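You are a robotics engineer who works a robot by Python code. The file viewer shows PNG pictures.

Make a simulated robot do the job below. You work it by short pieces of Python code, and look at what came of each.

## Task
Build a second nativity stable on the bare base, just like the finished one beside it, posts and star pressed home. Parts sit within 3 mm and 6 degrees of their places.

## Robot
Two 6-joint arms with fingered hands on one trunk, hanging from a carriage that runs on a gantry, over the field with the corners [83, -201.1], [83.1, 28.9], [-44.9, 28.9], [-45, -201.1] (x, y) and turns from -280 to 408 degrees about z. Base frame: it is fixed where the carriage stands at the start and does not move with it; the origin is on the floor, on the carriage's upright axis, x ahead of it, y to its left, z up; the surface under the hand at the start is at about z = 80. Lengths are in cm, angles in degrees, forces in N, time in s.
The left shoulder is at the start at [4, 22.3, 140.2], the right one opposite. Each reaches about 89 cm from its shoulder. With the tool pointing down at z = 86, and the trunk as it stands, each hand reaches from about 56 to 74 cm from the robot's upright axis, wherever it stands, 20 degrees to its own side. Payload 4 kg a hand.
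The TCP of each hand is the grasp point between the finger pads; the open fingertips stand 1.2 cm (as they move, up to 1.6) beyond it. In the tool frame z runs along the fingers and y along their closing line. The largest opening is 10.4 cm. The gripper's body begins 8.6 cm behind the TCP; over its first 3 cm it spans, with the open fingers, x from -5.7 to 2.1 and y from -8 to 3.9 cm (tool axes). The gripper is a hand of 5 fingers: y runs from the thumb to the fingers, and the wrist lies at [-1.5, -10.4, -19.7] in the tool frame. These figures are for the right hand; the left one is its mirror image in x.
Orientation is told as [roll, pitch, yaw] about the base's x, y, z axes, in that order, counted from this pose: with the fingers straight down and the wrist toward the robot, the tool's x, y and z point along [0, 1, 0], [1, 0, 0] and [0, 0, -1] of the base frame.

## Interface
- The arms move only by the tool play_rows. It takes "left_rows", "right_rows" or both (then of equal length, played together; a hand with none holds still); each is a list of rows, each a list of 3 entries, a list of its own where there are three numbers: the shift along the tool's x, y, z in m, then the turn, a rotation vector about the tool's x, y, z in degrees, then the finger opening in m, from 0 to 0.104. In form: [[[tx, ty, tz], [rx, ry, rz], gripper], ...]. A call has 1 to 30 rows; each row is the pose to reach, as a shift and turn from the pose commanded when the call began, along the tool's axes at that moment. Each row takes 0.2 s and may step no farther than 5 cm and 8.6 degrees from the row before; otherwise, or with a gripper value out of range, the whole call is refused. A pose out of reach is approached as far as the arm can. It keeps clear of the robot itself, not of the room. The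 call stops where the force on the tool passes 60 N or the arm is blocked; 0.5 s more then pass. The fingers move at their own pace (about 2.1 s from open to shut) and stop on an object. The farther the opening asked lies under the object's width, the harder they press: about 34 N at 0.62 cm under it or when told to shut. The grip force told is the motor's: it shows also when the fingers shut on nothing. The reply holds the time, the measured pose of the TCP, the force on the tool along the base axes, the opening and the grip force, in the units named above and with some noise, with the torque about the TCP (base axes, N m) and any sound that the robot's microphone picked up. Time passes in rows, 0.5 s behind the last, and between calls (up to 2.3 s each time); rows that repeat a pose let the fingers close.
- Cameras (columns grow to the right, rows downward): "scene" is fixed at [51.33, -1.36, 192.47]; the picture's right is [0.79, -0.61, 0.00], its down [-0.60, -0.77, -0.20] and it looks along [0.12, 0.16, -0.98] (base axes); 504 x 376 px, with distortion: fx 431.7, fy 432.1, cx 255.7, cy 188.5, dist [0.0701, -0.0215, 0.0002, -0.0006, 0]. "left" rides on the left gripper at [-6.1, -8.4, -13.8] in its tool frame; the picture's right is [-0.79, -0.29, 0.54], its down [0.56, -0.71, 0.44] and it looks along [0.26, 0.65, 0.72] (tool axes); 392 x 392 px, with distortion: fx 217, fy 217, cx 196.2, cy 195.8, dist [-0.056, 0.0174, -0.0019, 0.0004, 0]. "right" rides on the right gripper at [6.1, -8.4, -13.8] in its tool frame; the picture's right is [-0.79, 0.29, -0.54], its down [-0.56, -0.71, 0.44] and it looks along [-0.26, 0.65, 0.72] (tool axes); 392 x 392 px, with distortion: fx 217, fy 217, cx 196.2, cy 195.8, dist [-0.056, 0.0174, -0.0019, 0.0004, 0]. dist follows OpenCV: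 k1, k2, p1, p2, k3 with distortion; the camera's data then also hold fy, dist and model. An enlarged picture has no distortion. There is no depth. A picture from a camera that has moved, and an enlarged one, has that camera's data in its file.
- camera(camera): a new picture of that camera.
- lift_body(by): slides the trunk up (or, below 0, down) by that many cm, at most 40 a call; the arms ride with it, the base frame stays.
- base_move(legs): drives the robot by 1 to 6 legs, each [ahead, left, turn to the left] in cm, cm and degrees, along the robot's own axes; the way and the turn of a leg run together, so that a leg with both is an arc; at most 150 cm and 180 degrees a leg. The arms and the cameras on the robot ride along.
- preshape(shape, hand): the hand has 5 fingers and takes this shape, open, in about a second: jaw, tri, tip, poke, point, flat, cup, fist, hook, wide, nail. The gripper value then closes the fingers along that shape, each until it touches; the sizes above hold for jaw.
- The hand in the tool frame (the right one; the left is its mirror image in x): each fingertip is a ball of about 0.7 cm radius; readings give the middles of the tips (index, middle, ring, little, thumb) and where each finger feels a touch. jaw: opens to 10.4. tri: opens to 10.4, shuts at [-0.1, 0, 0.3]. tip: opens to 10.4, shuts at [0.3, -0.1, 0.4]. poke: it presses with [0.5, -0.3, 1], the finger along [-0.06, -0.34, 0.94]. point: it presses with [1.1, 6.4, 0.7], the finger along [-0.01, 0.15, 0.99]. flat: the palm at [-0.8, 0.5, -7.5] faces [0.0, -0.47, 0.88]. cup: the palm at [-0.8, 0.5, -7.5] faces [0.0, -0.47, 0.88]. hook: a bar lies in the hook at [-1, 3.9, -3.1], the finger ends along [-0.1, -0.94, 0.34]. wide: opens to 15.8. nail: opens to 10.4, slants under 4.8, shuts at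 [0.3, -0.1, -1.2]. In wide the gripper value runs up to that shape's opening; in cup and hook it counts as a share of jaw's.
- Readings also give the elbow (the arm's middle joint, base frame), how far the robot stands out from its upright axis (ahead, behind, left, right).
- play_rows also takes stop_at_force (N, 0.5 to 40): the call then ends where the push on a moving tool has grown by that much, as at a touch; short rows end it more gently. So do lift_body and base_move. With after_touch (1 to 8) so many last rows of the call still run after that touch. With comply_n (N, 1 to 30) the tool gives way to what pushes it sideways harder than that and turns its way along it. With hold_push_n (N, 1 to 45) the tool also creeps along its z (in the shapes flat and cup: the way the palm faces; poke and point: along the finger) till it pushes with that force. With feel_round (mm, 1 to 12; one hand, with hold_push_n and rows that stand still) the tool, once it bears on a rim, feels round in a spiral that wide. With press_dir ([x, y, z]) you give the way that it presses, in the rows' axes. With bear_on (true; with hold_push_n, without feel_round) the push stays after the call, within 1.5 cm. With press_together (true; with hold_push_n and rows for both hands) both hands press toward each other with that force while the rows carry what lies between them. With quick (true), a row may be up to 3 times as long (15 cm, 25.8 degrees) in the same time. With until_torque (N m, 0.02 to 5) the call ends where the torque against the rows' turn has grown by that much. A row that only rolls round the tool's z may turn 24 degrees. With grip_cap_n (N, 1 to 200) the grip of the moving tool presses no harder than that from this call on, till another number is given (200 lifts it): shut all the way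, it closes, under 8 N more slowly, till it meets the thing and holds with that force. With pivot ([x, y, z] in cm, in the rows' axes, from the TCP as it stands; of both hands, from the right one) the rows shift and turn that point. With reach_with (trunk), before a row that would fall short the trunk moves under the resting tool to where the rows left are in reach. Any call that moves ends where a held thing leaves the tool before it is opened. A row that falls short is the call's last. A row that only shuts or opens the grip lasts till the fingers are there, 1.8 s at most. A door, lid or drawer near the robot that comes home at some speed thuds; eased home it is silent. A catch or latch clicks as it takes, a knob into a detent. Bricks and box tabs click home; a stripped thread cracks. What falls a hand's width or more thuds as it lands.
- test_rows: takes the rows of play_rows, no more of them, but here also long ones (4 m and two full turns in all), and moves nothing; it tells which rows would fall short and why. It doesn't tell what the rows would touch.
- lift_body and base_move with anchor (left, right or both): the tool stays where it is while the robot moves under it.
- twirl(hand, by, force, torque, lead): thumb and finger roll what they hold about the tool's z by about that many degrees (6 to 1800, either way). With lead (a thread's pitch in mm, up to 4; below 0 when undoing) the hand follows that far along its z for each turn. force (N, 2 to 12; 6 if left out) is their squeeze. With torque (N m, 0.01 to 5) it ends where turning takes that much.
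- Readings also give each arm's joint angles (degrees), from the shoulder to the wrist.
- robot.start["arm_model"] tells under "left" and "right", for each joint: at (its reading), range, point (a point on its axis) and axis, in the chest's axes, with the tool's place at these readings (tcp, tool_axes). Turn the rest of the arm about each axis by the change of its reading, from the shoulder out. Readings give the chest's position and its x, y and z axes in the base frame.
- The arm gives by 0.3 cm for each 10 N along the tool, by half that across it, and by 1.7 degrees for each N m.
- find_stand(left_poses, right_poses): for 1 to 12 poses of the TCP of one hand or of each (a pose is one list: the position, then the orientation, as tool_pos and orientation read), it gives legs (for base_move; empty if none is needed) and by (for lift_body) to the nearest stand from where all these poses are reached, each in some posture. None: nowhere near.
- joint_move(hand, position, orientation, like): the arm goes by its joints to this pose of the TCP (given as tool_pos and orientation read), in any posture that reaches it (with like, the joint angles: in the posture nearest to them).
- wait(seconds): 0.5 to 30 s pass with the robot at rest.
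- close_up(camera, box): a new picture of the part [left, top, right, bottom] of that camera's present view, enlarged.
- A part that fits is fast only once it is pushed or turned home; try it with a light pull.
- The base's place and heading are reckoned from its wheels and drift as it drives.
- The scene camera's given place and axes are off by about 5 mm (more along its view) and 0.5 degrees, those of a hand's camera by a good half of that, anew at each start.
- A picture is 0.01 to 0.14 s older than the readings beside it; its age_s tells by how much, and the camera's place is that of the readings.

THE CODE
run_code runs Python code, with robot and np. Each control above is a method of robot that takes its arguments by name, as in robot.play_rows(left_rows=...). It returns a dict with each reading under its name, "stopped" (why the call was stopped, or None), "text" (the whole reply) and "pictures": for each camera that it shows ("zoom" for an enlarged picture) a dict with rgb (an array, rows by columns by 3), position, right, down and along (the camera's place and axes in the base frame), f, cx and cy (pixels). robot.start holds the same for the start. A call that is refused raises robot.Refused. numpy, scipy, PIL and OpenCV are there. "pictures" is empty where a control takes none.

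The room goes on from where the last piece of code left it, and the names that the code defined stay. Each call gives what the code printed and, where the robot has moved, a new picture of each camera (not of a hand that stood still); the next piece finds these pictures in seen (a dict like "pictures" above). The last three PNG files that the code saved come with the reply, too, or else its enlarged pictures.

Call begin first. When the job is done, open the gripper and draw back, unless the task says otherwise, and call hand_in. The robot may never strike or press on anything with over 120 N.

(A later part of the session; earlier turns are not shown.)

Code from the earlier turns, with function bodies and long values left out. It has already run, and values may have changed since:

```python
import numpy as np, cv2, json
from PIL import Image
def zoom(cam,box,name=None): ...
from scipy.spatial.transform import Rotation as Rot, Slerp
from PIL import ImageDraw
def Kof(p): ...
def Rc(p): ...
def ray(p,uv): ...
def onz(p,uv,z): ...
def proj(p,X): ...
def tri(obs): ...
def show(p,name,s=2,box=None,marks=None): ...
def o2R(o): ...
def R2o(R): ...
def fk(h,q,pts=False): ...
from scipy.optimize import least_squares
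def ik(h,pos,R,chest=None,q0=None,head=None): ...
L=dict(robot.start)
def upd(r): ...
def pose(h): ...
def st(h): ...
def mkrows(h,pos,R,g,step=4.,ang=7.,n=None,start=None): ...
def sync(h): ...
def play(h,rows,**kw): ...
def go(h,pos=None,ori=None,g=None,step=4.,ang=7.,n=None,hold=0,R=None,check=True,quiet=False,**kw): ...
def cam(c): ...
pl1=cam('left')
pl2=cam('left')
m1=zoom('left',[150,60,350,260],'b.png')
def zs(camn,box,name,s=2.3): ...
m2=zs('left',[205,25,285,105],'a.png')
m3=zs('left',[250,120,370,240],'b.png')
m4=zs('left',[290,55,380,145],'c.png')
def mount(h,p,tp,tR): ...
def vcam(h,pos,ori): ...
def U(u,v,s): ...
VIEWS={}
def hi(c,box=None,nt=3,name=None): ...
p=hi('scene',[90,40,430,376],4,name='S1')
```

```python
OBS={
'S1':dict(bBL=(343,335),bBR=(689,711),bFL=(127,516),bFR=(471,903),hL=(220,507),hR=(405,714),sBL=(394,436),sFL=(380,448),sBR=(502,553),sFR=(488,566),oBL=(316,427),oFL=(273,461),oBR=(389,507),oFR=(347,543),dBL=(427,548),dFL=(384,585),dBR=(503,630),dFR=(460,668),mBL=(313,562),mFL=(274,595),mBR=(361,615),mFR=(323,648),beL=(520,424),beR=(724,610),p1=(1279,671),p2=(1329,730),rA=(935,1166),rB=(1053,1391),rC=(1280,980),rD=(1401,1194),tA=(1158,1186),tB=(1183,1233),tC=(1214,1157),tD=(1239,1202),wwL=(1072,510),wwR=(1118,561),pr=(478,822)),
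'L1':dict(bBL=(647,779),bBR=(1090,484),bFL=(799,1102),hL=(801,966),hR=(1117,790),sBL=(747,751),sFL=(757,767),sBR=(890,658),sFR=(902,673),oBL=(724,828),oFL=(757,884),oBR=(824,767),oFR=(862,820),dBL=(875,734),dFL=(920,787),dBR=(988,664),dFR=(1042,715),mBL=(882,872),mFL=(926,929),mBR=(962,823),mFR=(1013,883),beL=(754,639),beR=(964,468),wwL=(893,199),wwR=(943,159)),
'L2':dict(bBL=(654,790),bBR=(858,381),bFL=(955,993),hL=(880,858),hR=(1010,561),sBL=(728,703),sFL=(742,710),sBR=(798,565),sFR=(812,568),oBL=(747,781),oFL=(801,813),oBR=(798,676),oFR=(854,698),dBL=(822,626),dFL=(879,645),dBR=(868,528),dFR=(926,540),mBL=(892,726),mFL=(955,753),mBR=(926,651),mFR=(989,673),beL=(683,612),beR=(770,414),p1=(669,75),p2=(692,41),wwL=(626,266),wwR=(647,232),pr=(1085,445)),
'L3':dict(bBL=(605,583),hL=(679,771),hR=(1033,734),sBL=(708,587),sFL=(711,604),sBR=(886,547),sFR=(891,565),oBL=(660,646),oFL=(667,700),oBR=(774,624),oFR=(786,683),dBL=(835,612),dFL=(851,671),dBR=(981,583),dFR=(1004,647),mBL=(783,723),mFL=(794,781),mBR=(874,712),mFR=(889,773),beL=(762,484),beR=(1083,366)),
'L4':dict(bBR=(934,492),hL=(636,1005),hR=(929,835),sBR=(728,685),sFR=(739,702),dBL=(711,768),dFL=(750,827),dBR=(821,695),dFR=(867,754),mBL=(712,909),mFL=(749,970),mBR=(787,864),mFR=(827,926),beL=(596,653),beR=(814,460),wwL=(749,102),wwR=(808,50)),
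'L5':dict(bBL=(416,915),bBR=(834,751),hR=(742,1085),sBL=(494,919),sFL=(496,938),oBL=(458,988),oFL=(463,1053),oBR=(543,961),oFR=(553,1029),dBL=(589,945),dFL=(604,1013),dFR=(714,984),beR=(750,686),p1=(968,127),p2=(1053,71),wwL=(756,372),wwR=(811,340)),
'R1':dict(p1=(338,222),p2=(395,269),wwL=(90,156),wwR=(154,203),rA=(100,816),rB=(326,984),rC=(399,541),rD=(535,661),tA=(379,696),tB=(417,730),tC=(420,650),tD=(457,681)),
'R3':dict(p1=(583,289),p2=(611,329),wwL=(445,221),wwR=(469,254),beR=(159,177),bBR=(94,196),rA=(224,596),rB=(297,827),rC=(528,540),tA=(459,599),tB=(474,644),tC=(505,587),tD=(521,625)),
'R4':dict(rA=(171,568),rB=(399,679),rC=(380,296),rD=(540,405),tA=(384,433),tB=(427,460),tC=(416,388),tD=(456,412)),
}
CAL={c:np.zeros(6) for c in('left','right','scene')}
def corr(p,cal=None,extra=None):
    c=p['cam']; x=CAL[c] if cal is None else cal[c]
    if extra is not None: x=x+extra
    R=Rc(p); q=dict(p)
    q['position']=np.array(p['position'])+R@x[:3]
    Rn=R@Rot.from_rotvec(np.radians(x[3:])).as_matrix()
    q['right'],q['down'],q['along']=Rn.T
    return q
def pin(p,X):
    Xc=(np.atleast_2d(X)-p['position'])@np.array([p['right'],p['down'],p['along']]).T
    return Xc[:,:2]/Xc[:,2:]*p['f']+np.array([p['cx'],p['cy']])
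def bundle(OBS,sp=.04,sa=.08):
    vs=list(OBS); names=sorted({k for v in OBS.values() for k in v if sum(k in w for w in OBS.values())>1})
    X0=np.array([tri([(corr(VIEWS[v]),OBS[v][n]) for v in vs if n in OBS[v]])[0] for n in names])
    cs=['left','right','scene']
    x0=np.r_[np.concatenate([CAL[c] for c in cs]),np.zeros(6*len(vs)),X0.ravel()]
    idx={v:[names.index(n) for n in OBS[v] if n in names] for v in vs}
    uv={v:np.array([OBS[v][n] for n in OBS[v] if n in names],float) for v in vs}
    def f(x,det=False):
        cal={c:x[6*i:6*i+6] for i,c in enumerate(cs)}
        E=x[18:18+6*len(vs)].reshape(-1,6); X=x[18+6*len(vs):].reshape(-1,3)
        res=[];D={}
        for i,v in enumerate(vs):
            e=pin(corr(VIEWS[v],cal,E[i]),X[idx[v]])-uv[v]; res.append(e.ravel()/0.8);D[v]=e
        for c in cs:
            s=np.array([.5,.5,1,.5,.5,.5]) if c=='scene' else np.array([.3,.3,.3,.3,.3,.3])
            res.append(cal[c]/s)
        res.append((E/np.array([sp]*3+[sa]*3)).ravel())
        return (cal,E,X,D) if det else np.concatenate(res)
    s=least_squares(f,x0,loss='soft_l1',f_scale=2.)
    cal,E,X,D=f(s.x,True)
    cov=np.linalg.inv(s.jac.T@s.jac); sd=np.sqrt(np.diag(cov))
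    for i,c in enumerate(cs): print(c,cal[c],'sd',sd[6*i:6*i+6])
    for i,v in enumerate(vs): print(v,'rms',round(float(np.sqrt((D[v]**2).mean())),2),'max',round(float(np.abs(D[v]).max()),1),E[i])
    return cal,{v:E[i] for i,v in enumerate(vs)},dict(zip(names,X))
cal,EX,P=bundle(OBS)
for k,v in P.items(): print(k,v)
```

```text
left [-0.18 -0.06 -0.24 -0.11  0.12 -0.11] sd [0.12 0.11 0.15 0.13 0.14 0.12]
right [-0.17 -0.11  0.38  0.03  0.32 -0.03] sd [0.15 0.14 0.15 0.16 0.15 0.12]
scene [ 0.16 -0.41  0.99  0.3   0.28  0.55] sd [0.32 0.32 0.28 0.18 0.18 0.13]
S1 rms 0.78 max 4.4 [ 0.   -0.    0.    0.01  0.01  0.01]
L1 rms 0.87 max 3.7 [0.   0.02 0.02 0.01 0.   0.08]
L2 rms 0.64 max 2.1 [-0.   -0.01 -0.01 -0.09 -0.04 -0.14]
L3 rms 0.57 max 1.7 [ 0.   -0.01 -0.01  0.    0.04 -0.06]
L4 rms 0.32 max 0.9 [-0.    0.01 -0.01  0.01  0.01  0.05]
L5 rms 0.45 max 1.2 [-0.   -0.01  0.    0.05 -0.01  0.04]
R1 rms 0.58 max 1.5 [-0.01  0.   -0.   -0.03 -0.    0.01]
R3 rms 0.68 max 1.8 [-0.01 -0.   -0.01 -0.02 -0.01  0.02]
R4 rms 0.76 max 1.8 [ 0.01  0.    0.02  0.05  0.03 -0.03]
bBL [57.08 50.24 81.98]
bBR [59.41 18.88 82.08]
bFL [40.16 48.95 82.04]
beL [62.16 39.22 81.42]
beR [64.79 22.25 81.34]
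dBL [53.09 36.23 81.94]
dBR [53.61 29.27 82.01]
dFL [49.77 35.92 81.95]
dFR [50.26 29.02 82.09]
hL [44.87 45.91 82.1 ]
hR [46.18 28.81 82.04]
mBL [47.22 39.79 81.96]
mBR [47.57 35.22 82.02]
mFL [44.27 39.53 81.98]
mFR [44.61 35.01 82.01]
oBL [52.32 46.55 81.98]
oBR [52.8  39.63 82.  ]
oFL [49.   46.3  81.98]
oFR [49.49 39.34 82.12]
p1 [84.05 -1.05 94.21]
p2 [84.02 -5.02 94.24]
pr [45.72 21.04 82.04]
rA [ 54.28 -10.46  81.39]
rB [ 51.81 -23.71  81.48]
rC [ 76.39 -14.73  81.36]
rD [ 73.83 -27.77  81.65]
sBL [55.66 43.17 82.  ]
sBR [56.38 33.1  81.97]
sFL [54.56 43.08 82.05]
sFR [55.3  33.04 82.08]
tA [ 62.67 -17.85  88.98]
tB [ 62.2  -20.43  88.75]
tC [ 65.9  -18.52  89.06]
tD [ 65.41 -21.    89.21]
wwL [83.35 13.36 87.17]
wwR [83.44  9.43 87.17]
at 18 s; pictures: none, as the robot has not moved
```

```python
CAL.update(cal)
V={v:corr(VIEWS[v],None,EX[v]) for v in EX}
for nm,p in dict(pl1=pl1,pl2=pl2,m1=m1,m2=m2,m3=m3,m4=m4).items():
    p['cam']='left'; V[nm]=corr(p)
def T(name,**o):
    X,e=tri([(V[k],uv) for k,uv in o.items()]); print(name,X,e); P[name]=X; return X
def crop(v,box,name,s=None,marks=None,grid=True):
    p=V[v] if isinstance(v,str) else v
    box=[int(b) for b in box]
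    if s is None: s=max(1,int(900/max(box[2]-box[0],box[3]-box[1])))
    im=Image.fromarray(p['rgb']).crop(box).resize(((box[2]-box[0])*s,(box[3]-box[1])*s),Image.BICUBIC)
    d=ImageDraw.Draw(im)
    if grid:
        g=20 if s>=3 else 50
        for x in range((box[0]//g+1)*g,box[2],g):
            a=(x-box[0]+.5)*s-.5; d.line([a,0,a,8],fill=(0,0,255)); d.text((a+2,8),str(x),fill=(0,0,255))
        for y in range((box[1]//g+1)*g,box[3],g):
            a=(y-box[1]+.5)*s-.5; d.line([0,a,8,a],fill=(0,0,255)); d.text((10,a-5),str(y),fill=(0,0,255))
    if marks is not None:
        for u,v_ in marks:
            a=(u-box[0]+.5)*s-.5;b=(v_-box[1]+.5)*s-.5
            d.line([a-5,b,a+5,b],fill=(255,0,0));d.line([a,b-5,a,b+5],fill=(255,0,0))
    if name: im.save(name)
    return im
# model
T('M roof FR tile',L1=(410,311),L4=(72,308),m4=U(435,443,2.3),L2=(261,404))
T('M roof FR plate bottom',L1=(420,331),L4=(97,322),m4=U(455,519,2.3))
T('M roof BR tile',L1=(386,222),m4=U(521,135,2.3),L2=(205,376))
T('M postR foot',L1=(506,447),L3=(571,182),m3=U(806,482,2.3))
T('M postL foot',L3=(368,286),m3=U(48,675,2.3))
T('M baseFR',S1=(718,268),L1=(650,385),L3=(760,147),L4=(453,373))
T('M baseBR',S1=(955,95),L1=(576,281),L4=(362,202))
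T('M baseFL',L3=(333,346),pl2=U(589,573,2.5))
T('M wall R bottom front',L1=(484,377),L3=(579,77),L4=(262,339),m3=U(858,230,2.3))
T('M palm foot',S1=(730,188),L1=(593,384),L3=(692,124),L4=(383,367))
T('M palm top',S1=(722,58),L1=(448,193),L4=(80,125))
T('palm foot',S1=(318,221),L4=(396,815),L5=(355,889))
T('palm top',S1=(254,108),L2=(405,846))
T('wall TLf',S1=(1003,372),L1=(772,190),L2=(536,277),L4=(596,94),L5=(619,361),R3=(429,89))
T('wall TRf',S1=(1229,638),L2=(648,113),L5=(911,191),R1=(285,203),R3=(553,269))
T('wall BLf',L1=(817,313),L2=(611,367),L4=(670,246),L5=(689,461),R3=(386,203))
T('wall BRf',S1=(1186,676),L1=(1043,152),L4=(923,40),L5=(933,330),R1=(250,335),R3=(487,360))
T('p1 foot',L1=(1078,116),L5=(978,300),R1=(294,361),R3=(511,388),R4=(209,96))
T('p2 foot',L5=(1045,264),R1=(343,395),R3=(534,423),R4=(275,133))
```

```text
M roof FR tile [ 77.49  43.55 106.76] [0.09, 0.08, 0.21, 0.21]
M roof FR plate bottom [ 78.25  44.08 105.44] [0.18, 0.08, 0.1]
M roof BR tile [ 90.82  43.44 107.17] [0.07, 0.11, 0.12]
M postR foot [79.22 46.1  94.2 ] [0.08, 0.12, 0.06]
M postL foot [76.14 60.64 96.26] [0.08, 0.08]
M baseFR [74.95 35.12 93.99] [0.07, 0.12, 0.17, 0.17]
M baseBR [91.65 35.05 94.08] [0.03, 0.06, 0.08]
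M baseFL [72.92 64.14 95.74] [0.03, 0.03]
M wall R bottom front [88.08 45.34 94.58] [0.25, 0.21, 0.03, 0.11]
M palm foot [78.19 38.25 94.57] [0.05, 0.06, 0.13, 0.08]
M palm top [ 78.    37.71 109.5 ] [0.11, 0.31, 0.27]
palm foot [60.26 57.71 81.32] [0.06, 0.01, 0.07]
palm top [60.27 58.1  95.07] [0.0, 0.0]
wall TLf [83.81 20.87 93.58] [0.33, 0.31, 0.26, 0.21, 0.26, 0.56]
wall TRf [83.91  2.12 93.1 ] [0.4, 0.72, 0.27, 0.08, 0.08]
wall BLf [83.5  20.69 82.17] [0.17, 0.3, 0.06, 0.08, 0.12]
wall BRf [83.51  2.13 82.08] [0.08, 0.16, 0.18, 0.1, 0.13, 0.11]
p1 foot [84.11 -1.07 82.06] [0.05, 0.04, 0.02, 0.12, 0.18]
p2 foot [84.18 -5.08 82.01] [0.03, 0.07, 0.13, 0.15]
at 18 s; pictures: none, as the robot has not moved
```

```python
go('left',[50,36,106],[0,0,0])
r=upd(robot.preshape(shape='tri',hand='left')); print(L['left_fingertips'],L['left_width'])
for g in (.06,.04,.027,.012):
    go('left',g=g,n=1,quiet=True); print(g,L['left_width'],L['left_fingertips'])
go('right',[52,-26,106],[0,-25,65],hold=1)
p=cam('right'); c=proj(p,[[50,36,110]])[0]; print(c)
p=hi('right',[max(0,c[0]-60),max(0,c[1]-60),c[0]+60,c[1]+60],2,name='h1')
p=hi('left',[100,120,330,350],2,name='h2')
```

```text
left pos [49.79, 35.98, 105.87] ori [0.1, -0.3, 0.1] F [0.3, 0.6, -0.8] T [-0.03, 0.02, -0.01] w 10.4 gf 0.1 stopped None
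[[-1.09, 5.74, 0.3], [0.97, 5.89, 0.41], [2.56, -0.7, -5.21], [4.23, -0.99, -5.58], [0.02, -5.9, 0.22]] 10.38
0.06 5.9 [[-0.9, 3.79, 0.44], [0.99, 3.72, 0.31], [2.65, -0.72, -5.46], [4.23, -1.03, -6.15], [0.09, -3.72, 0.32]]
0.04 3.85 [[-0.77, 2.62, 0.46], [0.99, 2.59, 0.4], [2.65, -0.72, -5.46], [4.23, -1.03, -6.15], [0.07, -2.69, 0.25]]
0.027 2.76 [[-0.63, 1.98, 0.41], [1.02, 2.03, 0.33], [2.65, -0.72, -5.46], [4.23, -1.03, -6.15], [-0.07, -1.85, 0.2]]
0.012 1.02 [[-0.61, 1.18, 0.43], [1.04, 1.27, 0.3], [2.66, -0.74, -5.65], [4.23, -1.03, -6.15], [-0.05, -1.17, 0.19]]
right pos [52.08, -26.21, 105.89] ori [-0.3, -25.3, 65.2] F [-0.3, 0.4, 0.0] T [-0.01, 0.0, 0.0] w 10.37 gf 0.0 stopped None
[128.73  47.77]
at 28 s; pictures: scene, right, left, h1.png, h2.png
```

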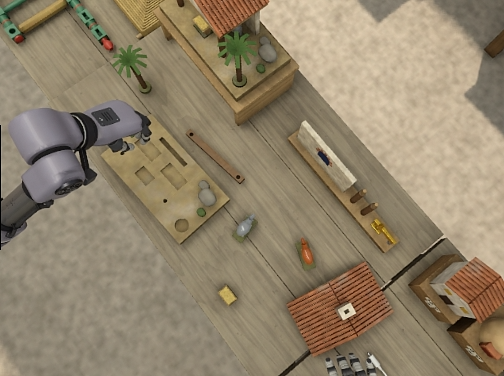

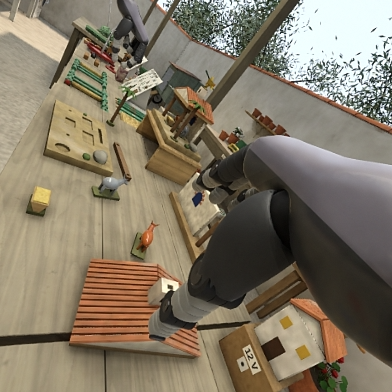

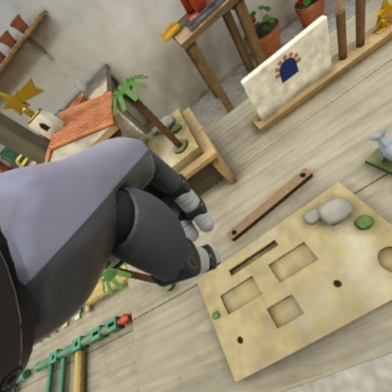

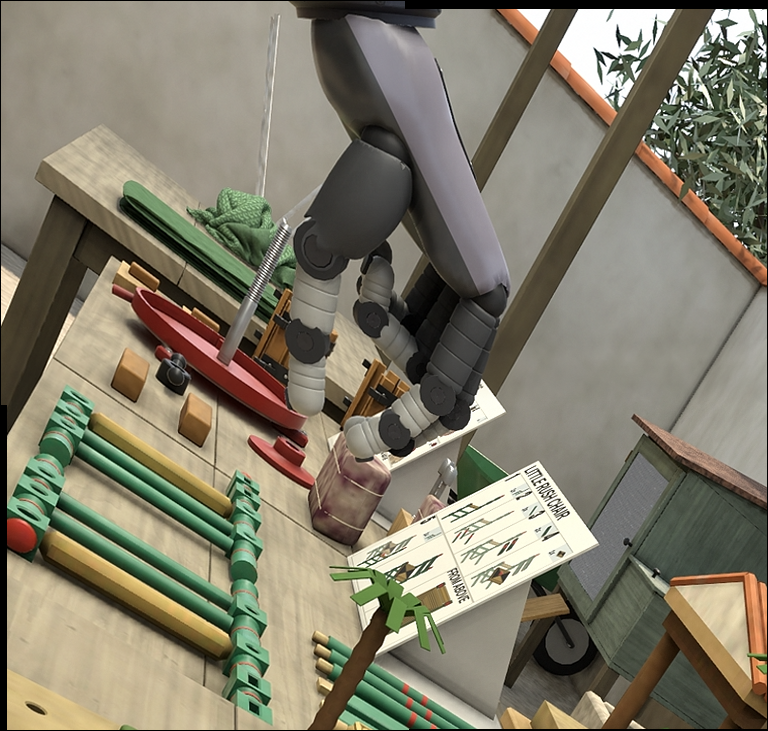

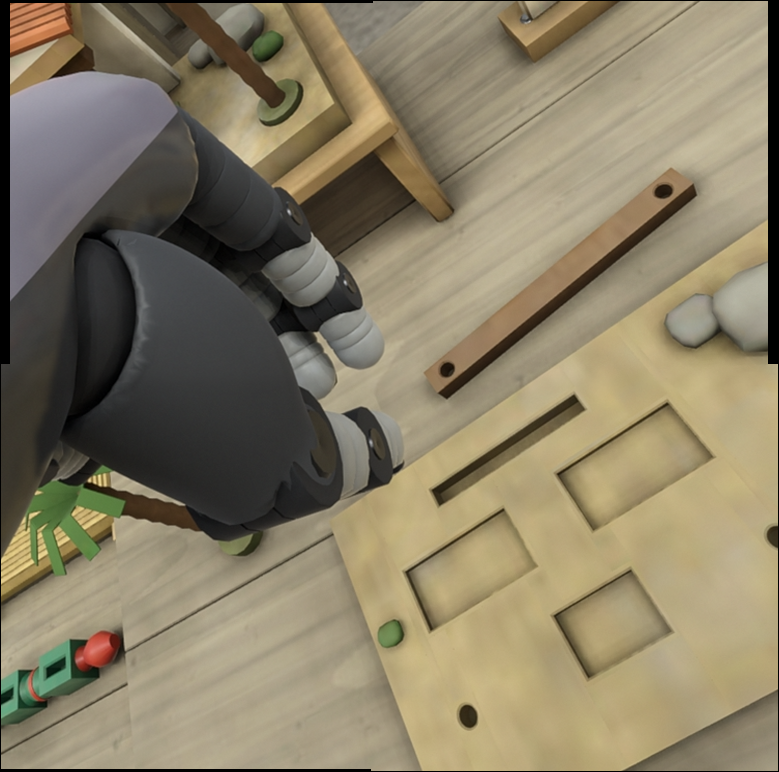

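```python
def view(c,name,box=None,nt=3):
    p=hi(c,box,nt,name=name); V[name]=corr(p); return V[name]
view('right','R5',[140,60,250,170],2)
view('right','R6',[15,140,165,290],3)
view('right','R7',[100,60,170,130],1)
print(V['R5']['f'],V['R6']['f'])
```

```text
1415.0 1549.2
at 28 s; pictures: R5.png, R6.png, R7.png
```

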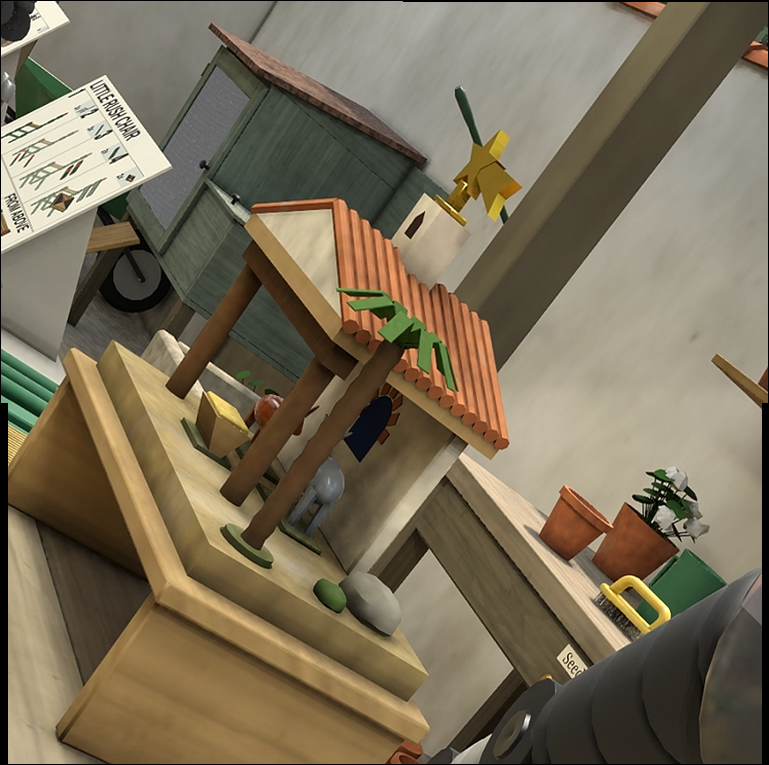

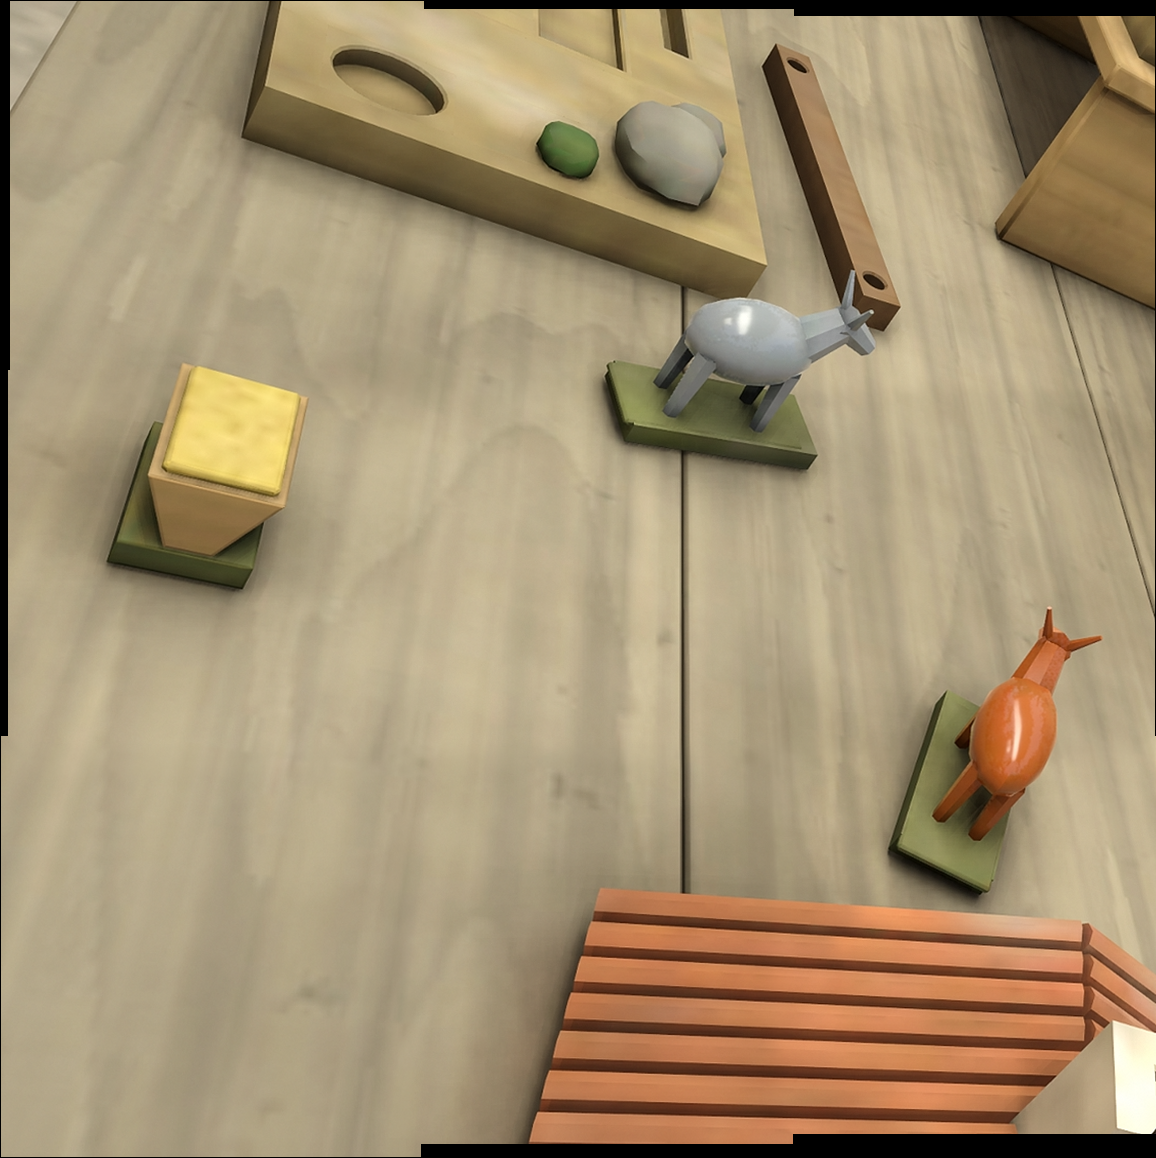

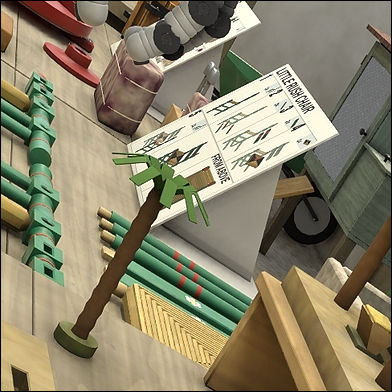

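```python
OBS['R6']=dict(bFR=(265,86),bBR=(767,266),beL=(798,65),beR=(874,280),pr=(390,80),dBR=(626,71),dFR=(539,36),sBR=(691,59),sFR=(667,50),rA=(600,889),gA=(183,364),gC=(308,397),gB=(148,474),gD=(283,508))
OBS['S1'].update(gA=(636,1116),gC=(674,1081),gB=(684,1174),gD=(722,1140),MFR=(718,268),MBR=(955,95))
OBS['L1'].update(MFR=(650,385),MBR=(576,281),MpR=(506,447));OBS['L3'].update(MFR=(760,147),MFL=(333,346),MpR=(571,182),MpL=(368,286));OBS['L4'].update(MFR=(453,373),MBR=(362,202))
OBS['R5']=dict(MFR=(208,540),MBR=(428,673),MFL=(113,342),MpR=(232,497),MpL=(177,391))
cal,EX,PP=bundle(OBS); P.update(PP); CAL.update(cal)
for v in EX: V[v]=corr(VIEWS[v],None,EX[v])
for k in 'hL hR pr bBL bBR bFL bFR gA gB gC gD MFR MBR MFL MpR MpL'.split(): print(k,P[k])
T('dTL',R6=(612,362),S1=(699,864),R3=(52,302));T('dTR',R6=(631,423),S1=(739,893),R3=(91,340));T('dHR',R6=(817,455),S1=(811,805),R3=(190,316))
T('oHL',R6=(946,691),S1=(975,900),R1=(84,529));T('oTL',R6=(896,843),S1=(1017,1017),R1=(167,628));T('oTR',R6=(992,882),S1=(1065,1001),R1=(217,601))
T('dbody',R6=(747,340),S1=(749,838),R3=(118,271),L2=(944,266),L5=(1027,729))
T('obody',R6=(1013,737),S1=(1027,955),R3=(358,449),L2=(920,124),R1=(161,551),R4=(139,325))
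for uv,z in[((107,561),80),((243,589),80),((115,542),80.7),((252,569),80.7),((155,423),80.7)]: print(onz(V['R6'],uv,z))
T('M roof FR plate bottom',L1=(420,331),L4=(97,322),R5=(333,343))
T('M roof BR plate bottom',L4=(80,190),R5=(493,458))
T('M roof FL plate bottom',L3=(198,191),R5=(244,227))
T('M tower',L1=(139,313),R5=(427,193))
T('M wall R bottom front',L1=(484,377),L3=(579,77),L4=(262,339),R5=(349,573))
crop('R5',[220,100,540,480],'a.png',3)
```

```text
left [-0.27 -0.   -0.28 -0.03  0.2  -0.07] sd [0.11 0.1  0.14 0.11 0.12 0.1 ]
right [-0.09 -0.    0.36  0.06  0.25  0.05] sd [0.14 0.11 0.12 0.12 0.1  0.11]
scene [-0.09 -0.43  0.71  0.28  0.4   0.63] sd [0.27 0.29 0.26 0.17 0.16 0.12]
S1 rms 0.77 max 4.5 [-0.   -0.    0.    0.01  0.01  0.01]
L1 rms 0.86 max 3.7 [ 0.    0.02  0.04 -0.01 -0.01  0.07]
L2 rms 0.69 max 2.2 [-0.   -0.01 -0.01 -0.11 -0.03 -0.15]
L3 rms 0.74 max 2.5 [-0.01 -0.   -0.03  0.05  0.01 -0.05]
L4 rms 0.72 max 3.7 [-0.    0.02  0.01  0.    0.04  0.05]
L5 rms 0.45 max 1.1 [ 0.01 -0.02 -0.01  0.04  0.    0.05]
R1 rms 0.64 max 1.7 [ 0.01 -0.   -0.02 -0.03  0.03  0.  ]
R3 rms 0.72 max 1.9 [-0.01 -0.01 -0.01  0.   -0.02  0.02]
R4 rms 0.78 max 1.7 [ 0.02 -0.    0.02  0.05  0.06 -0.02]
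R6 rms 0.53 max 1.2 [-0.01  0.    0.01  0.05 -0.05 -0.02]
R5 rms 0.89 max 2.1 [-0.    0.01  0.01 -0.08  0.    0.02]
hL [44.86 45.99 82.1 ]
hR [46.15 28.86 82.07]
pr [45.68 21.08 82.1 ]
bBL [57.1  50.31 81.98]
bBR [59.39 18.9  82.08]
bFL [40.15 49.03 82.05]
bFR [42.47 17.57 82.15]
gA [42.88  2.13 83.1 ]
gB [42.98 -2.   83.09]
gC [45.64  2.33 83.03]
gD [45.75 -1.86 82.95]
MFR [74.88 35.15 94.08]
MBR [91.81 35.07 94.02]
MFL [75.5  67.   93.75]
MpR [79.72 46.29 93.94]
MpL [79.99 63.93 93.89]
dTL [54.24 11.32 80.77] [0.06, 0.03, 0.05]
dTR [55.06  8.53 80.62] [0.11, 0.01, 0.12]
dHR [61.58  9.95 80.71] [0.04, 0.01, 0.03]
oHL [65.64 -0.37 80.79] [0.11, 0.05, 0.16]
oTL [63.17 -7.01 80.75] [0.18, 0.06, 0.13]
oTR [65.92 -8.07 81.04] [0.02, 0.02, 0.03]
dbody [57.34 10.44 84.1 ] [0.01, 0.1, 0.09, 0.05, 0.06]
obody [65.64 -4.63 83.68] [0.04, 0.09, 0.08, 0.05, 0.09, 0.1]
[42.99 -1.97 80.  ]
[45.79 -1.91 80.  ]
[42.97 -1.99 80.7 ]
[45.77 -1.86 80.7 ]
[42.89  2.42 80.7 ]
M roof FR plate bottom [ 78.38  44.23 105.35] [0.08, 0.13, 0.05]
M roof BR plate bottom [ 92.34  45.52 104.98] [0.49, 0.49]
M roof FL plate bottom [ 78.32  66.03 105.36] [0.02, 0.02]
M tower [ 83.44  56.61 114.78] [0.08, 0.08]
M wall R bottom front [89.33 45.76 93.95] [0.14, 0.22, 0.21, 0.08]
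at 28 s; pictures: a.png
```

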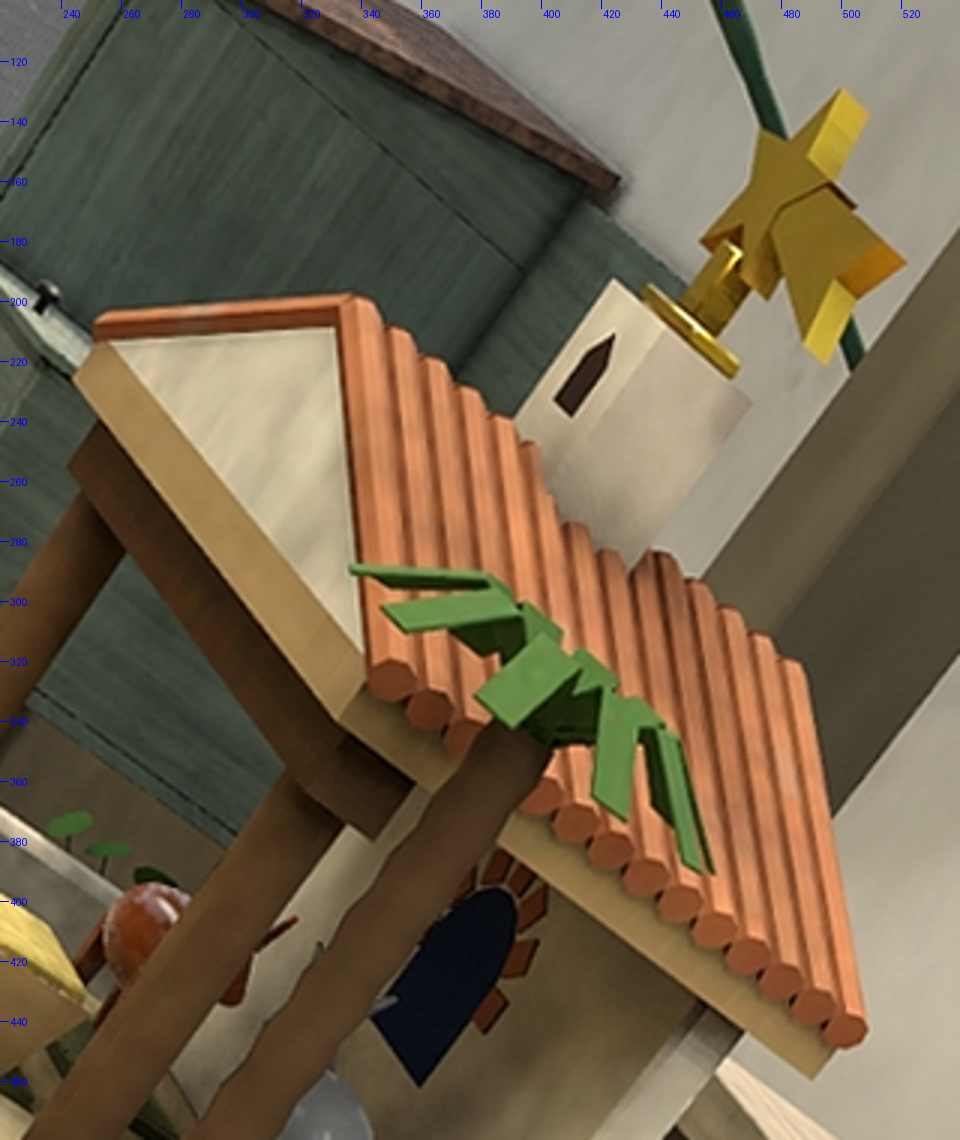

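```python
def scan(h,z,yaw,cz=140.2,xs=(35,40,45,50,55,60,65,70),ys=(-10,0,10,20,30,40,50),pitch=0):
    print('z',z,'yaw',yaw,'chest',cz)
    for y in ys:
        row=[]
        for x in xs:
            yy=y if h=='left' else -y
            q,e,m=ik(h,[x,yy,z],o2R([0,pitch,yaw]),[0,0,cz],[20,10,0,80,10,-70,yaw*(1 if h=='left' else -1)],0)
            row.append('      --     ' if e>.05 else '%4d%4d%5d'%(q[1],q[3],q[5]))
        print('%4d'%y,'|'.join(row))
scan('left',83,4);scan('left',84,-76);scan('left',84,-176,150,xs=(25,30,35,40,45,50,55));scan('left',84,161,150,xs=(25,30,35,40,45,50,55));scan('left',88,80)
```

```text
z 83 yaw 4 chest 140.2
 -10       --     |      --     |      --     |      --     |      --     |      --     |      --     |      --     
   0       --     |      --     |      --     |      --     |      --     |      --     |      --     |      --     
  10       --     |      --     |      --     |      --     | -20  66  -44| -18  52  -41| -15  30  -34|      --     
  20  -16 107  -48| -14 101  -50| -12  93  -51| -11  84  -50|  -9  73  -48|  -8  60  -45|  -7  41  -37|      --     
  30    4 108  -49|   4 102  -51|   3  95  -52|   3  86  -51|   2  75  -49|   2  61  -45|   2  41  -38|      --     
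  40   24 104  -42|  21  98  -46|  19  91  -48|  17  81  -49|  14  70  -47|  13  55  -43|  11  28  -33|      --     
  50   40  95  -32|  36  89  -38|  32  81  -42|  28  71  -44|  24  57  -43|  21  35  -37|      --     |      --     
z 84 yaw -76 chest 140.2
 -10       --     |      --     |      --     |      --     |      --     |      --     |      --     |      --     
   0       --     |      --     |      --     | -20  67  -76| -17  50  -69|      --     |      --     |      --     
  10  -13 104  -89| -11  96  -88| -10  86  -85|  -8  74  -82|  -7  58  -77|  -6  28  -66|      --     |      --     
  20    6 106  -87|   5  97  -87|   4  87  -87|   3  74  -84|   3  58  -80|   3  17  -67|      --     |      --     
  30   24 101  -80|  21  92  -83|  18  81  -85|  15  68  -85|  13  47  -81|      --     |      --     |      --     
  40   38  90  -76|  33  81  -81|  28  68  -85|  24  50  -84|      --     |      --     |      --     |      --     
  50   45  71  -80|  39  58  -85|  33  34  -86|      --     |      --     |      --     |      --     |      --     
z 84 yaw -176 chest 150
 -10       --     |      --     |      --     |      --     |      --     |      --     |      --     
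   0       --     |      --     |      --     |      --     |      --     |      --     |      --     
  10  -22  65 -104| -20  55 -103| -18  39  -99|      --     |      --     |      --     |      --     
  20       --     | -10  62 -107|  -9  48 -104|  -8  19  -92|      --     |      --     |      --     
  30       --     |      --     |      --     |      --     |      --     |      --     |      --     
  40       --     |      --     |      --     |      --     |      --     |      --     |      --     
  50       --     |      --     |      --     |      --     |      --     |      --     |      --     
z 84 yaw 161 chest 150
 -10       --     |      --     |      --     |      --     |      --     |      --     |      --     
   0       --     |      --     |      --     |      --     |      --     |      --     |      --     
  10       --     |      --     |      --     |      --     |      --     |      --     |      --     
  20  -16  69 -104| -14  59 -104| -13  46 -101|      --     |      --     |      --     |      --     
  30   -4  73 -106|  -3  63 -105|  -3  49 -101|  -2  26  -93|      --     |      --     |      --     
  40    8  70 -104|   7  59 -102|   6  44  -97|      --     |      --     |      --     |      --     
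  50   18  61  -98|  17  47  -94|  15  20  -84|      --     |      --     |      --     |      --     
z 88 yaw 80 chest 140.2
 -10       --     |      --     |      --     |      --     |      --     |      --     |      --     |      --     
   0       --     |      --     |      --     |      --     |      --     |      --     |      --     |      --     
  10       --     |      --     |      --     |      --     |      --     |      --     |      --     |      --     
  20       --     |      --     |      --     | -20  67  -84| -17  53  -82| -15  33  -78|      --     |      --     
  30  -13 100  -82| -11  92  -84| -10  83  -84|  -9  72  -83|  -7  59  -81|  -6  41  -76|      --     |      --     
  40    4 102  -86|   4  94  -86|   3  84  -84|   3  73  -82|   2  59  -78|   2  40  -71|      --     |      --     
  50   23  99  -83|  19  90  -82|  17  80  -80|  15  68  -77|  13  52  -71|  11  27  -61|      --     |      --
at 28 s; pictures: none, as the robot has not moved
```

```python
D=np.zeros(3)   # world = Rz(D[2]) (odo - C) + C + D[:2]
C0=np.array([50.,30.,0])
def Rz(a): return Rot.from_euler('z',a,degrees=True).as_matrix()
def o2w(X,d=None):
    d=D if d is None else d
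    return (np.array(X,float)-C0)@Rz(d[2]).T+C0+np.array([d[0],d[1],0])
def w2o(X): return (np.array(X,float)-C0-np.array([D[0],D[1],0]))@Rz(D[2])+C0
def wview(p,d=None):
    d=D if d is None else d
    q=corr(p)
    if p['cam']!='scene':
        q['position']=o2w(q['position'],d)
        for k in('right','down','along'): q[k]=Rz(d[2])@q[k]
    return q
def view(c,name,box=None,nt=3,save=True):
    p=hi(c,box,nt,name=name if save else None); VIEWS[name]=p; V[name]=wview(p); V[name]['tw']={h:wpose(h) for h in('left','right')}; return V[name]
def wpose(h):
    p,R=pose(h); return o2w(p),Rz(D[2])@R
def gw(h,pos=None,ori=None,R=None,fix=0,**kw):
    sync(h); p0,Rn=wpose(h)
    if pos is None: pos=p0
    if R is None: R=Rn if ori is None else o2R(ori)
    q=kw.pop('quiet',False)
    r=go(h,w2o(pos),R=Rz(-D[2])@R,quiet=True,**kw)
    for i in range(fix):
        if r is None or r['stopped']: break
        p1,R1=wpose(h)
        if np.linalg.norm(p1-pos)<.04 and np.degrees(Rot.from_matrix(R1@R.T).magnitude())<.25: break
        sync(h); r=go(h,w2o(pos),R=Rz(-D[2])@R,quiet=True,check=False,n=1,hold=1)
    if r is not None and not q: sw(h)
    return r
def sw(h):
    p,R=wpose(h); print(h,'W',p,R2o(R).round(1),'F',L.get(h+'_wrist_force'),'T',L[h+'_torque'],'w',L[h+'_width'],'gf',L[h+'_grip_force'],'stop',L['stopped'])
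def extra(r):
    for ln in r['text'].split('\n'):
        k=ln.split(':')[0]
        if not any(k.endswith(s) for s in('tool_pos','orientation','wrist_force','torque','width','grip_force','shape','joint angles','elbow','time','stands out','chest position','chest axes','up)','heading')) and not k.startswith('right_fingertips'): print('   ',ln)
def drive(x,y,th=0.,**kw):
    cx,cy=L['chest position'][:2]; ax=L['chest axes'][0]; h=np.degrees(np.arctan2(ax[1],ax[0]))
    d=Rz(-h)@np.array([x-cx,y-cy,0]); dth=th-h
    legs=[]
    if np.hypot(d[0],d[1])>.3: legs.append([float(d[0]),float(d[1]),0.])
    if abs(dth)>.7: legs.append([0.,0.,float(dth)])
    r=upd(robot.base_move(legs=legs,**kw)); sync('left');sync('right')
    print('drive',L['robot x, y, heading'],L['chest position'],L['chest axes'][0],r['stopped']); return r
def ortho(p,c,half,res=.04):
    n=int(half/res); g=np.arange(-n,n+1)*res
    X=np.stack([c[0]+g[None,:]+0*g[:,None],c[1]+g[:,None]+0*g[None,:],np.full((2*n+1,2*n+1),c[2])],-1).reshape(-1,3)
    if (((X-p['position'])@p['along'])<1).any(): return None
    uv=pin(p,X).astype(np.float32).reshape(2*n+1,2*n+1,2)
    H,W=p['rgb'].shape[:2]
    if uv.min()<4 or uv[...,0].max()>W-5 or uv[...,1].max()>H-5: return None
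    if 'gray' not in p: p['gray']=cv2.cvtColor(p['rgb'],cv2.COLOR_RGB2GRAY).astype(np.float32)
    return cv2.remap(p['gray'],uv[...,0],uv[...,1],cv2.INTER_LINEAR)
LM='bBL bBR bFL bFR hL hR sBL sBR oBL oFL oBR oFR dBL dFL dBR dFR mBL mFL mBR mFR'.split()
REF={v:dict(V[v]) for v in OBS}
def locate(name,lms=None,search=1.5,thr=.8,apply=True):
    global D
    lms=LM if lms is None else lms
    p=wview(VIEWS[name]); got=[]
    for n in lms:
        c=P[n]; dn=(c-p['position']);dn/=np.linalg.norm(dn)
        big=ortho(p,c,.9+search)
        if big is None: continue
        best=None
        cand=sorted([v for v in REF if n in OBS[v]],key=lambda v:-np.dot(dn,(c-REF[v]['position'])/np.linalg.norm(c-REF[v]['position'])))[:2]
        for v in cand:
            t=ortho(REF[v],c,.9)
            if t is None: continue
            m=cv2.matchTemplate(big,t,cv2.TM_CCOEFF_NORMED); j,i=np.unravel_index(m.argmax(),m.shape)
            if best is None or m.max()>best[0]: best=(m.max(),(np.array([i,j])-(m.shape[0]-1)/2)*.04)
        if best and best[0]>thr: got.append((n,best[0],c+np.r_[best[1],0]))
    if len(got)<2: print('locate: too few',[g[0] for g in got]); return None
    A=w2o(np.array([g[2] for g in got])); B=np.array([P[g[0]] for g in got])
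    s=least_squares(lambda d:np.r_[(o2w(A,d)-B)[:,:2].ravel()/.05,(d[2]-D[2])/1.],D,loss='cauchy')
    e=np.linalg.norm((o2w(A,s.x)-B)[:,:2],axis=1)
    print('locate',name,'D',s.x,' '.join('%s:%.2f'%(g[0],x) for g,x in zip(got,e)))
    if apply:
        tw=V[name].get('tw'); D=s.x.copy(); V[name]=wview(VIEWS[name]); V[name]['tw']={h:wpose(h) for h in('left','right')}
    return s.x
gw('right',[42,-32,112],[0,0,20])
gw('left',[50,40,104],[0,0,0],g=.045,hold=2)
view('left','t1',[180,130,392,392],2,save=False); locate('t1',apply=False)
drive(0,-25)
```

```text
right W [ 42.07 -31.8  112.34] [-0.1  0.3 19.8] F [-0.2, -0.2, -0.6] T [0.03, -0.01, -0.01] w 10.37 gf 0.1 stop None
left W [ 49.94  39.86 104.21] [-0.3  0.2  0. ] F [0.1, -0.4, 0.1] T [0.0, 0.02, -0.03] w 4.41 gf 0.1 stop None
locate t1 D [-0.07  0.    0.04] bBR:0.05 hL:0.00 sBL:0.04 sBR:0.03 oBL:0.08 oFL:0.00 oBR:0.03 oFR:0.04 dBL:0.01 dFL:0.01 dBR:0.03 dFR:0.02 mBL:0.01 mFL:0.05 mBR:0.01 mFR:0.01
drive [0.32, -25.4, -0.2] [-0.02, -25.25, 140.15] [1.0, -0.0016, 0.0] None
at 34 s; pictures: scene, right, left, 175_zoom.png, 176_zoom.png, 177_zoom.png
```

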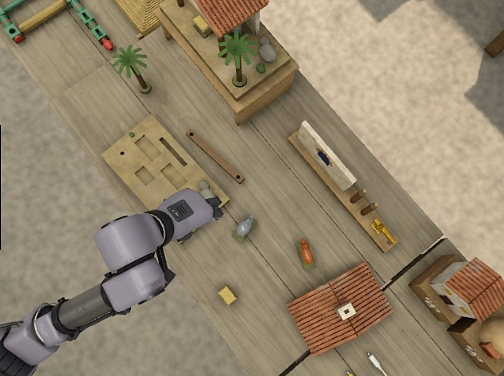

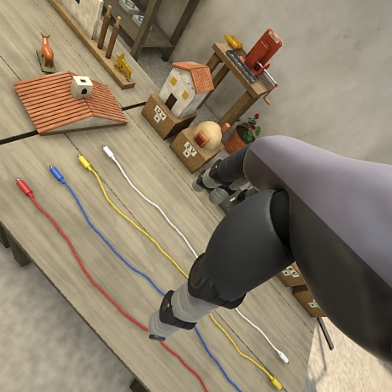

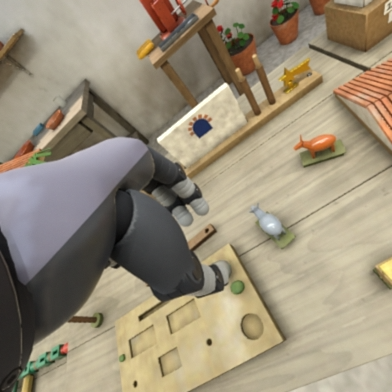

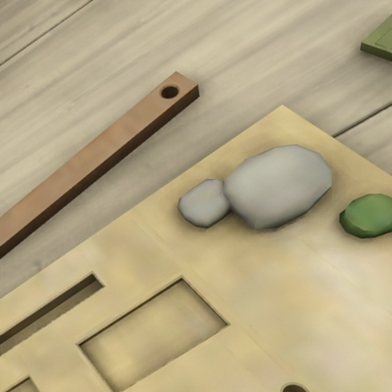

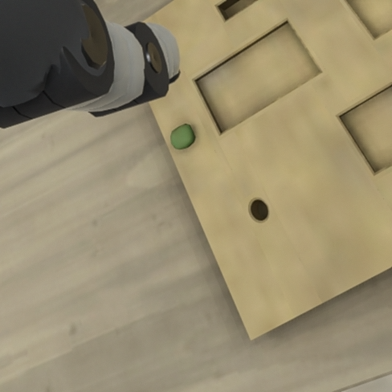

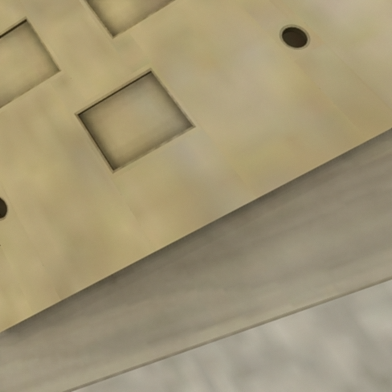

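```python
view('left','t2',[100,220,300,392],2,save=False); locate('t2')
def rect(c,yaw,lx,ly,z):
    return np.array([np.r_[np.array(c[:2])+(Rz(yaw)@np.array([a*lx/2,b*ly/2,0]))[:2],z] for a,b in((-1,-1),(1,-1),(1,1),(-1,1))])
def over(v,name,pts=None,polys=None,box=None,s=None,grid=True):
    p=V[v]; H,W=p['rgb'].shape[:2]
    if box is None: box=[0,0,W,H]
    box=[int(b) for b in box]
    if s is None: s=max(1,int(1000/max(box[2]-box[0],box[3]-box[1])))
    im=crop(p,box,None,s,None if pts is None else pin(p,np.array(pts)),grid); d=ImageDraw.Draw(im)
    for pl in polys or []:
        uv=(pin(p,np.array(pl))-np.array(box[:2])+.5)*s-.5
        d.line([tuple(a) for a in np.r_[uv,uv[:1]]],fill=(255,0,0))
    im.save(name)
def nbox(c,X,half):
    p=dict(cam(c));p['cam']=c;p=wview(p); u,v=proj(p,[X])[0]
    W,H=(504,376) if c=='scene' else (392,392)
    u=min(max(u,half),W-half);v=min(max(v,half),H-half)
    return [u-half,v-half,u+half,v+half]
def look(c,name,X,half=50,nt=2): 
    p=view(c,name,nbox(c,X,half),nt,save=False); return p
gw('left',[44.3,0.1,90],[0,0,1.3],fix=1,g=.045)
look('left','t3',[44.35,.25,82],50)
over('t3','a.png',polys=[[P['gA'],P['gB'],P['gD'],P['gC']],rect([44.35,.25],1.3,2.8,4.4,80.7)])
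```

```text
locate t2 D [-0.05  0.08 -0.02] bBL:0.52 bBR:0.04 hR:0.04 sBL:0.00 oBL:0.04 oFL:0.00 oBR:0.04 oFR:0.04 dBL:0.01 dFL:0.03 dFR:0.01 mBL:0.05 mBR:0.07 mFR:0.07
left W [44.3   0.24 89.93] [-0.  -0.1  1.3] F [0.4, 0.7, 0.1] T [-0.01, 0.01, -0.01] w 4.44 gf 0.0 stop None
at 36 s; pictures: scene, left, a.png
```

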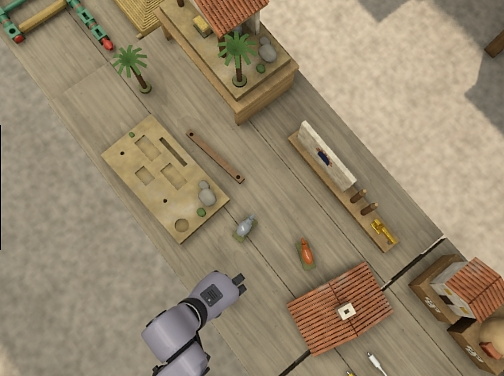

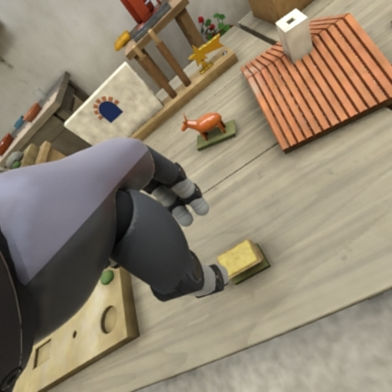

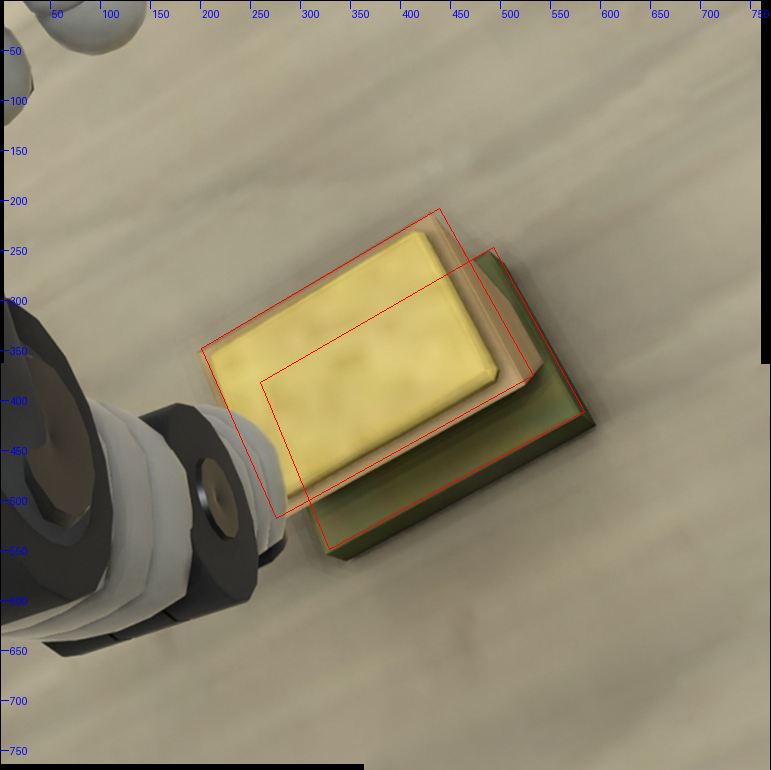

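```python
def grip(h,g,cap=None,hold=2):
    sync(h); kw={} if cap is None else dict(grip_cap_n=cap)
    r=play(h,[[[0,0,0],[0,0,0],float(g)]]*(1+hold),**kw); sw(h); extra(r); return r
gw('left',[44.27,0.15,84.5],[0,0,1.3],fix=1)
r=gw('left',[44.27,0.15,82.5],[0,0,1.3],step=.7,stop_at_force=5,fix=1)
grip('left',0.0,10)
r=gw('left',[44.27,0.15,86],[0,0,1.3],step=.8,hold=2);extra(r)
look('left','t4',[44.35,.25,85],50)
over('t4','a.png',polys=[rect([44.35,.25],1.3,2.8,4.4,84.2)])
```

```text
left W [44.36  0.31 84.46] [0.  0.2 1.3] F [-0.1, 1.4, -0.2] T [-0.03, -0.01, 0.0] w 4.44 gf 0.0 stop None
left W [44.23  0.24 82.46] [-0.1  0.1  1.3] F [-0.6, -1.1, 0.5] T [0.05, 0.0, -0.01] w 4.44 gf 0.2 stop None
left W [44.22  0.23 82.45] [-0.1  0.1  1.3] F [0.4, 0.6, 0.6] T [-0.01, 0.01, 0.06] w 1.53 gf 10.3 stop None
    left_mean force: [0.16, 0.03, 0.04]
    left_fingertips: [[-0.72, 1.26, 0.38], [1.04, 1.32, 0.33], [2.75, -0.57, -6.28], [4.18, -1.01, -6.7], [-0.04, -1.41, 0.17]]
    left_touch: [[-0.78, 1.03, 0.37], [0.96, 0.9, 0.25], -, -, [-0.07, -1.0, 0.18]]
    right_mean force: [0.05, 0.18, -0.1]
    left joints allow a turn about the tool's z of: [170.0, -30.0]
left W [44.38  0.06 85.97] [ 0.5 -0.2  1.2] F [-0.1, 0.5, -0.1] T [0.01, 0.0, -0.01] w 1.53 gf 10.2 stop None
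    left_mean force: [-0.56, -0.21, -0.32]
    left_fingertips: [[-0.72, 1.26, 0.38], [1.04, 1.32, 0.33], [2.76, -0.46, -6.61], [4.32, -0.82, -6.96], [-0.04, -1.41, 0.17]]
    left_touch: [[-0.77, 0.92, 0.41], [0.94, 0.95, 0.3], -, -, [-0.02, -1.01, 0.26]]
    right_mean force: [0.0, 0.31, -0.14]
    left joints allow a turn about the tool's z of: [130.0, -20.0]
at 43 s; pictures: scene, left, a.png
```

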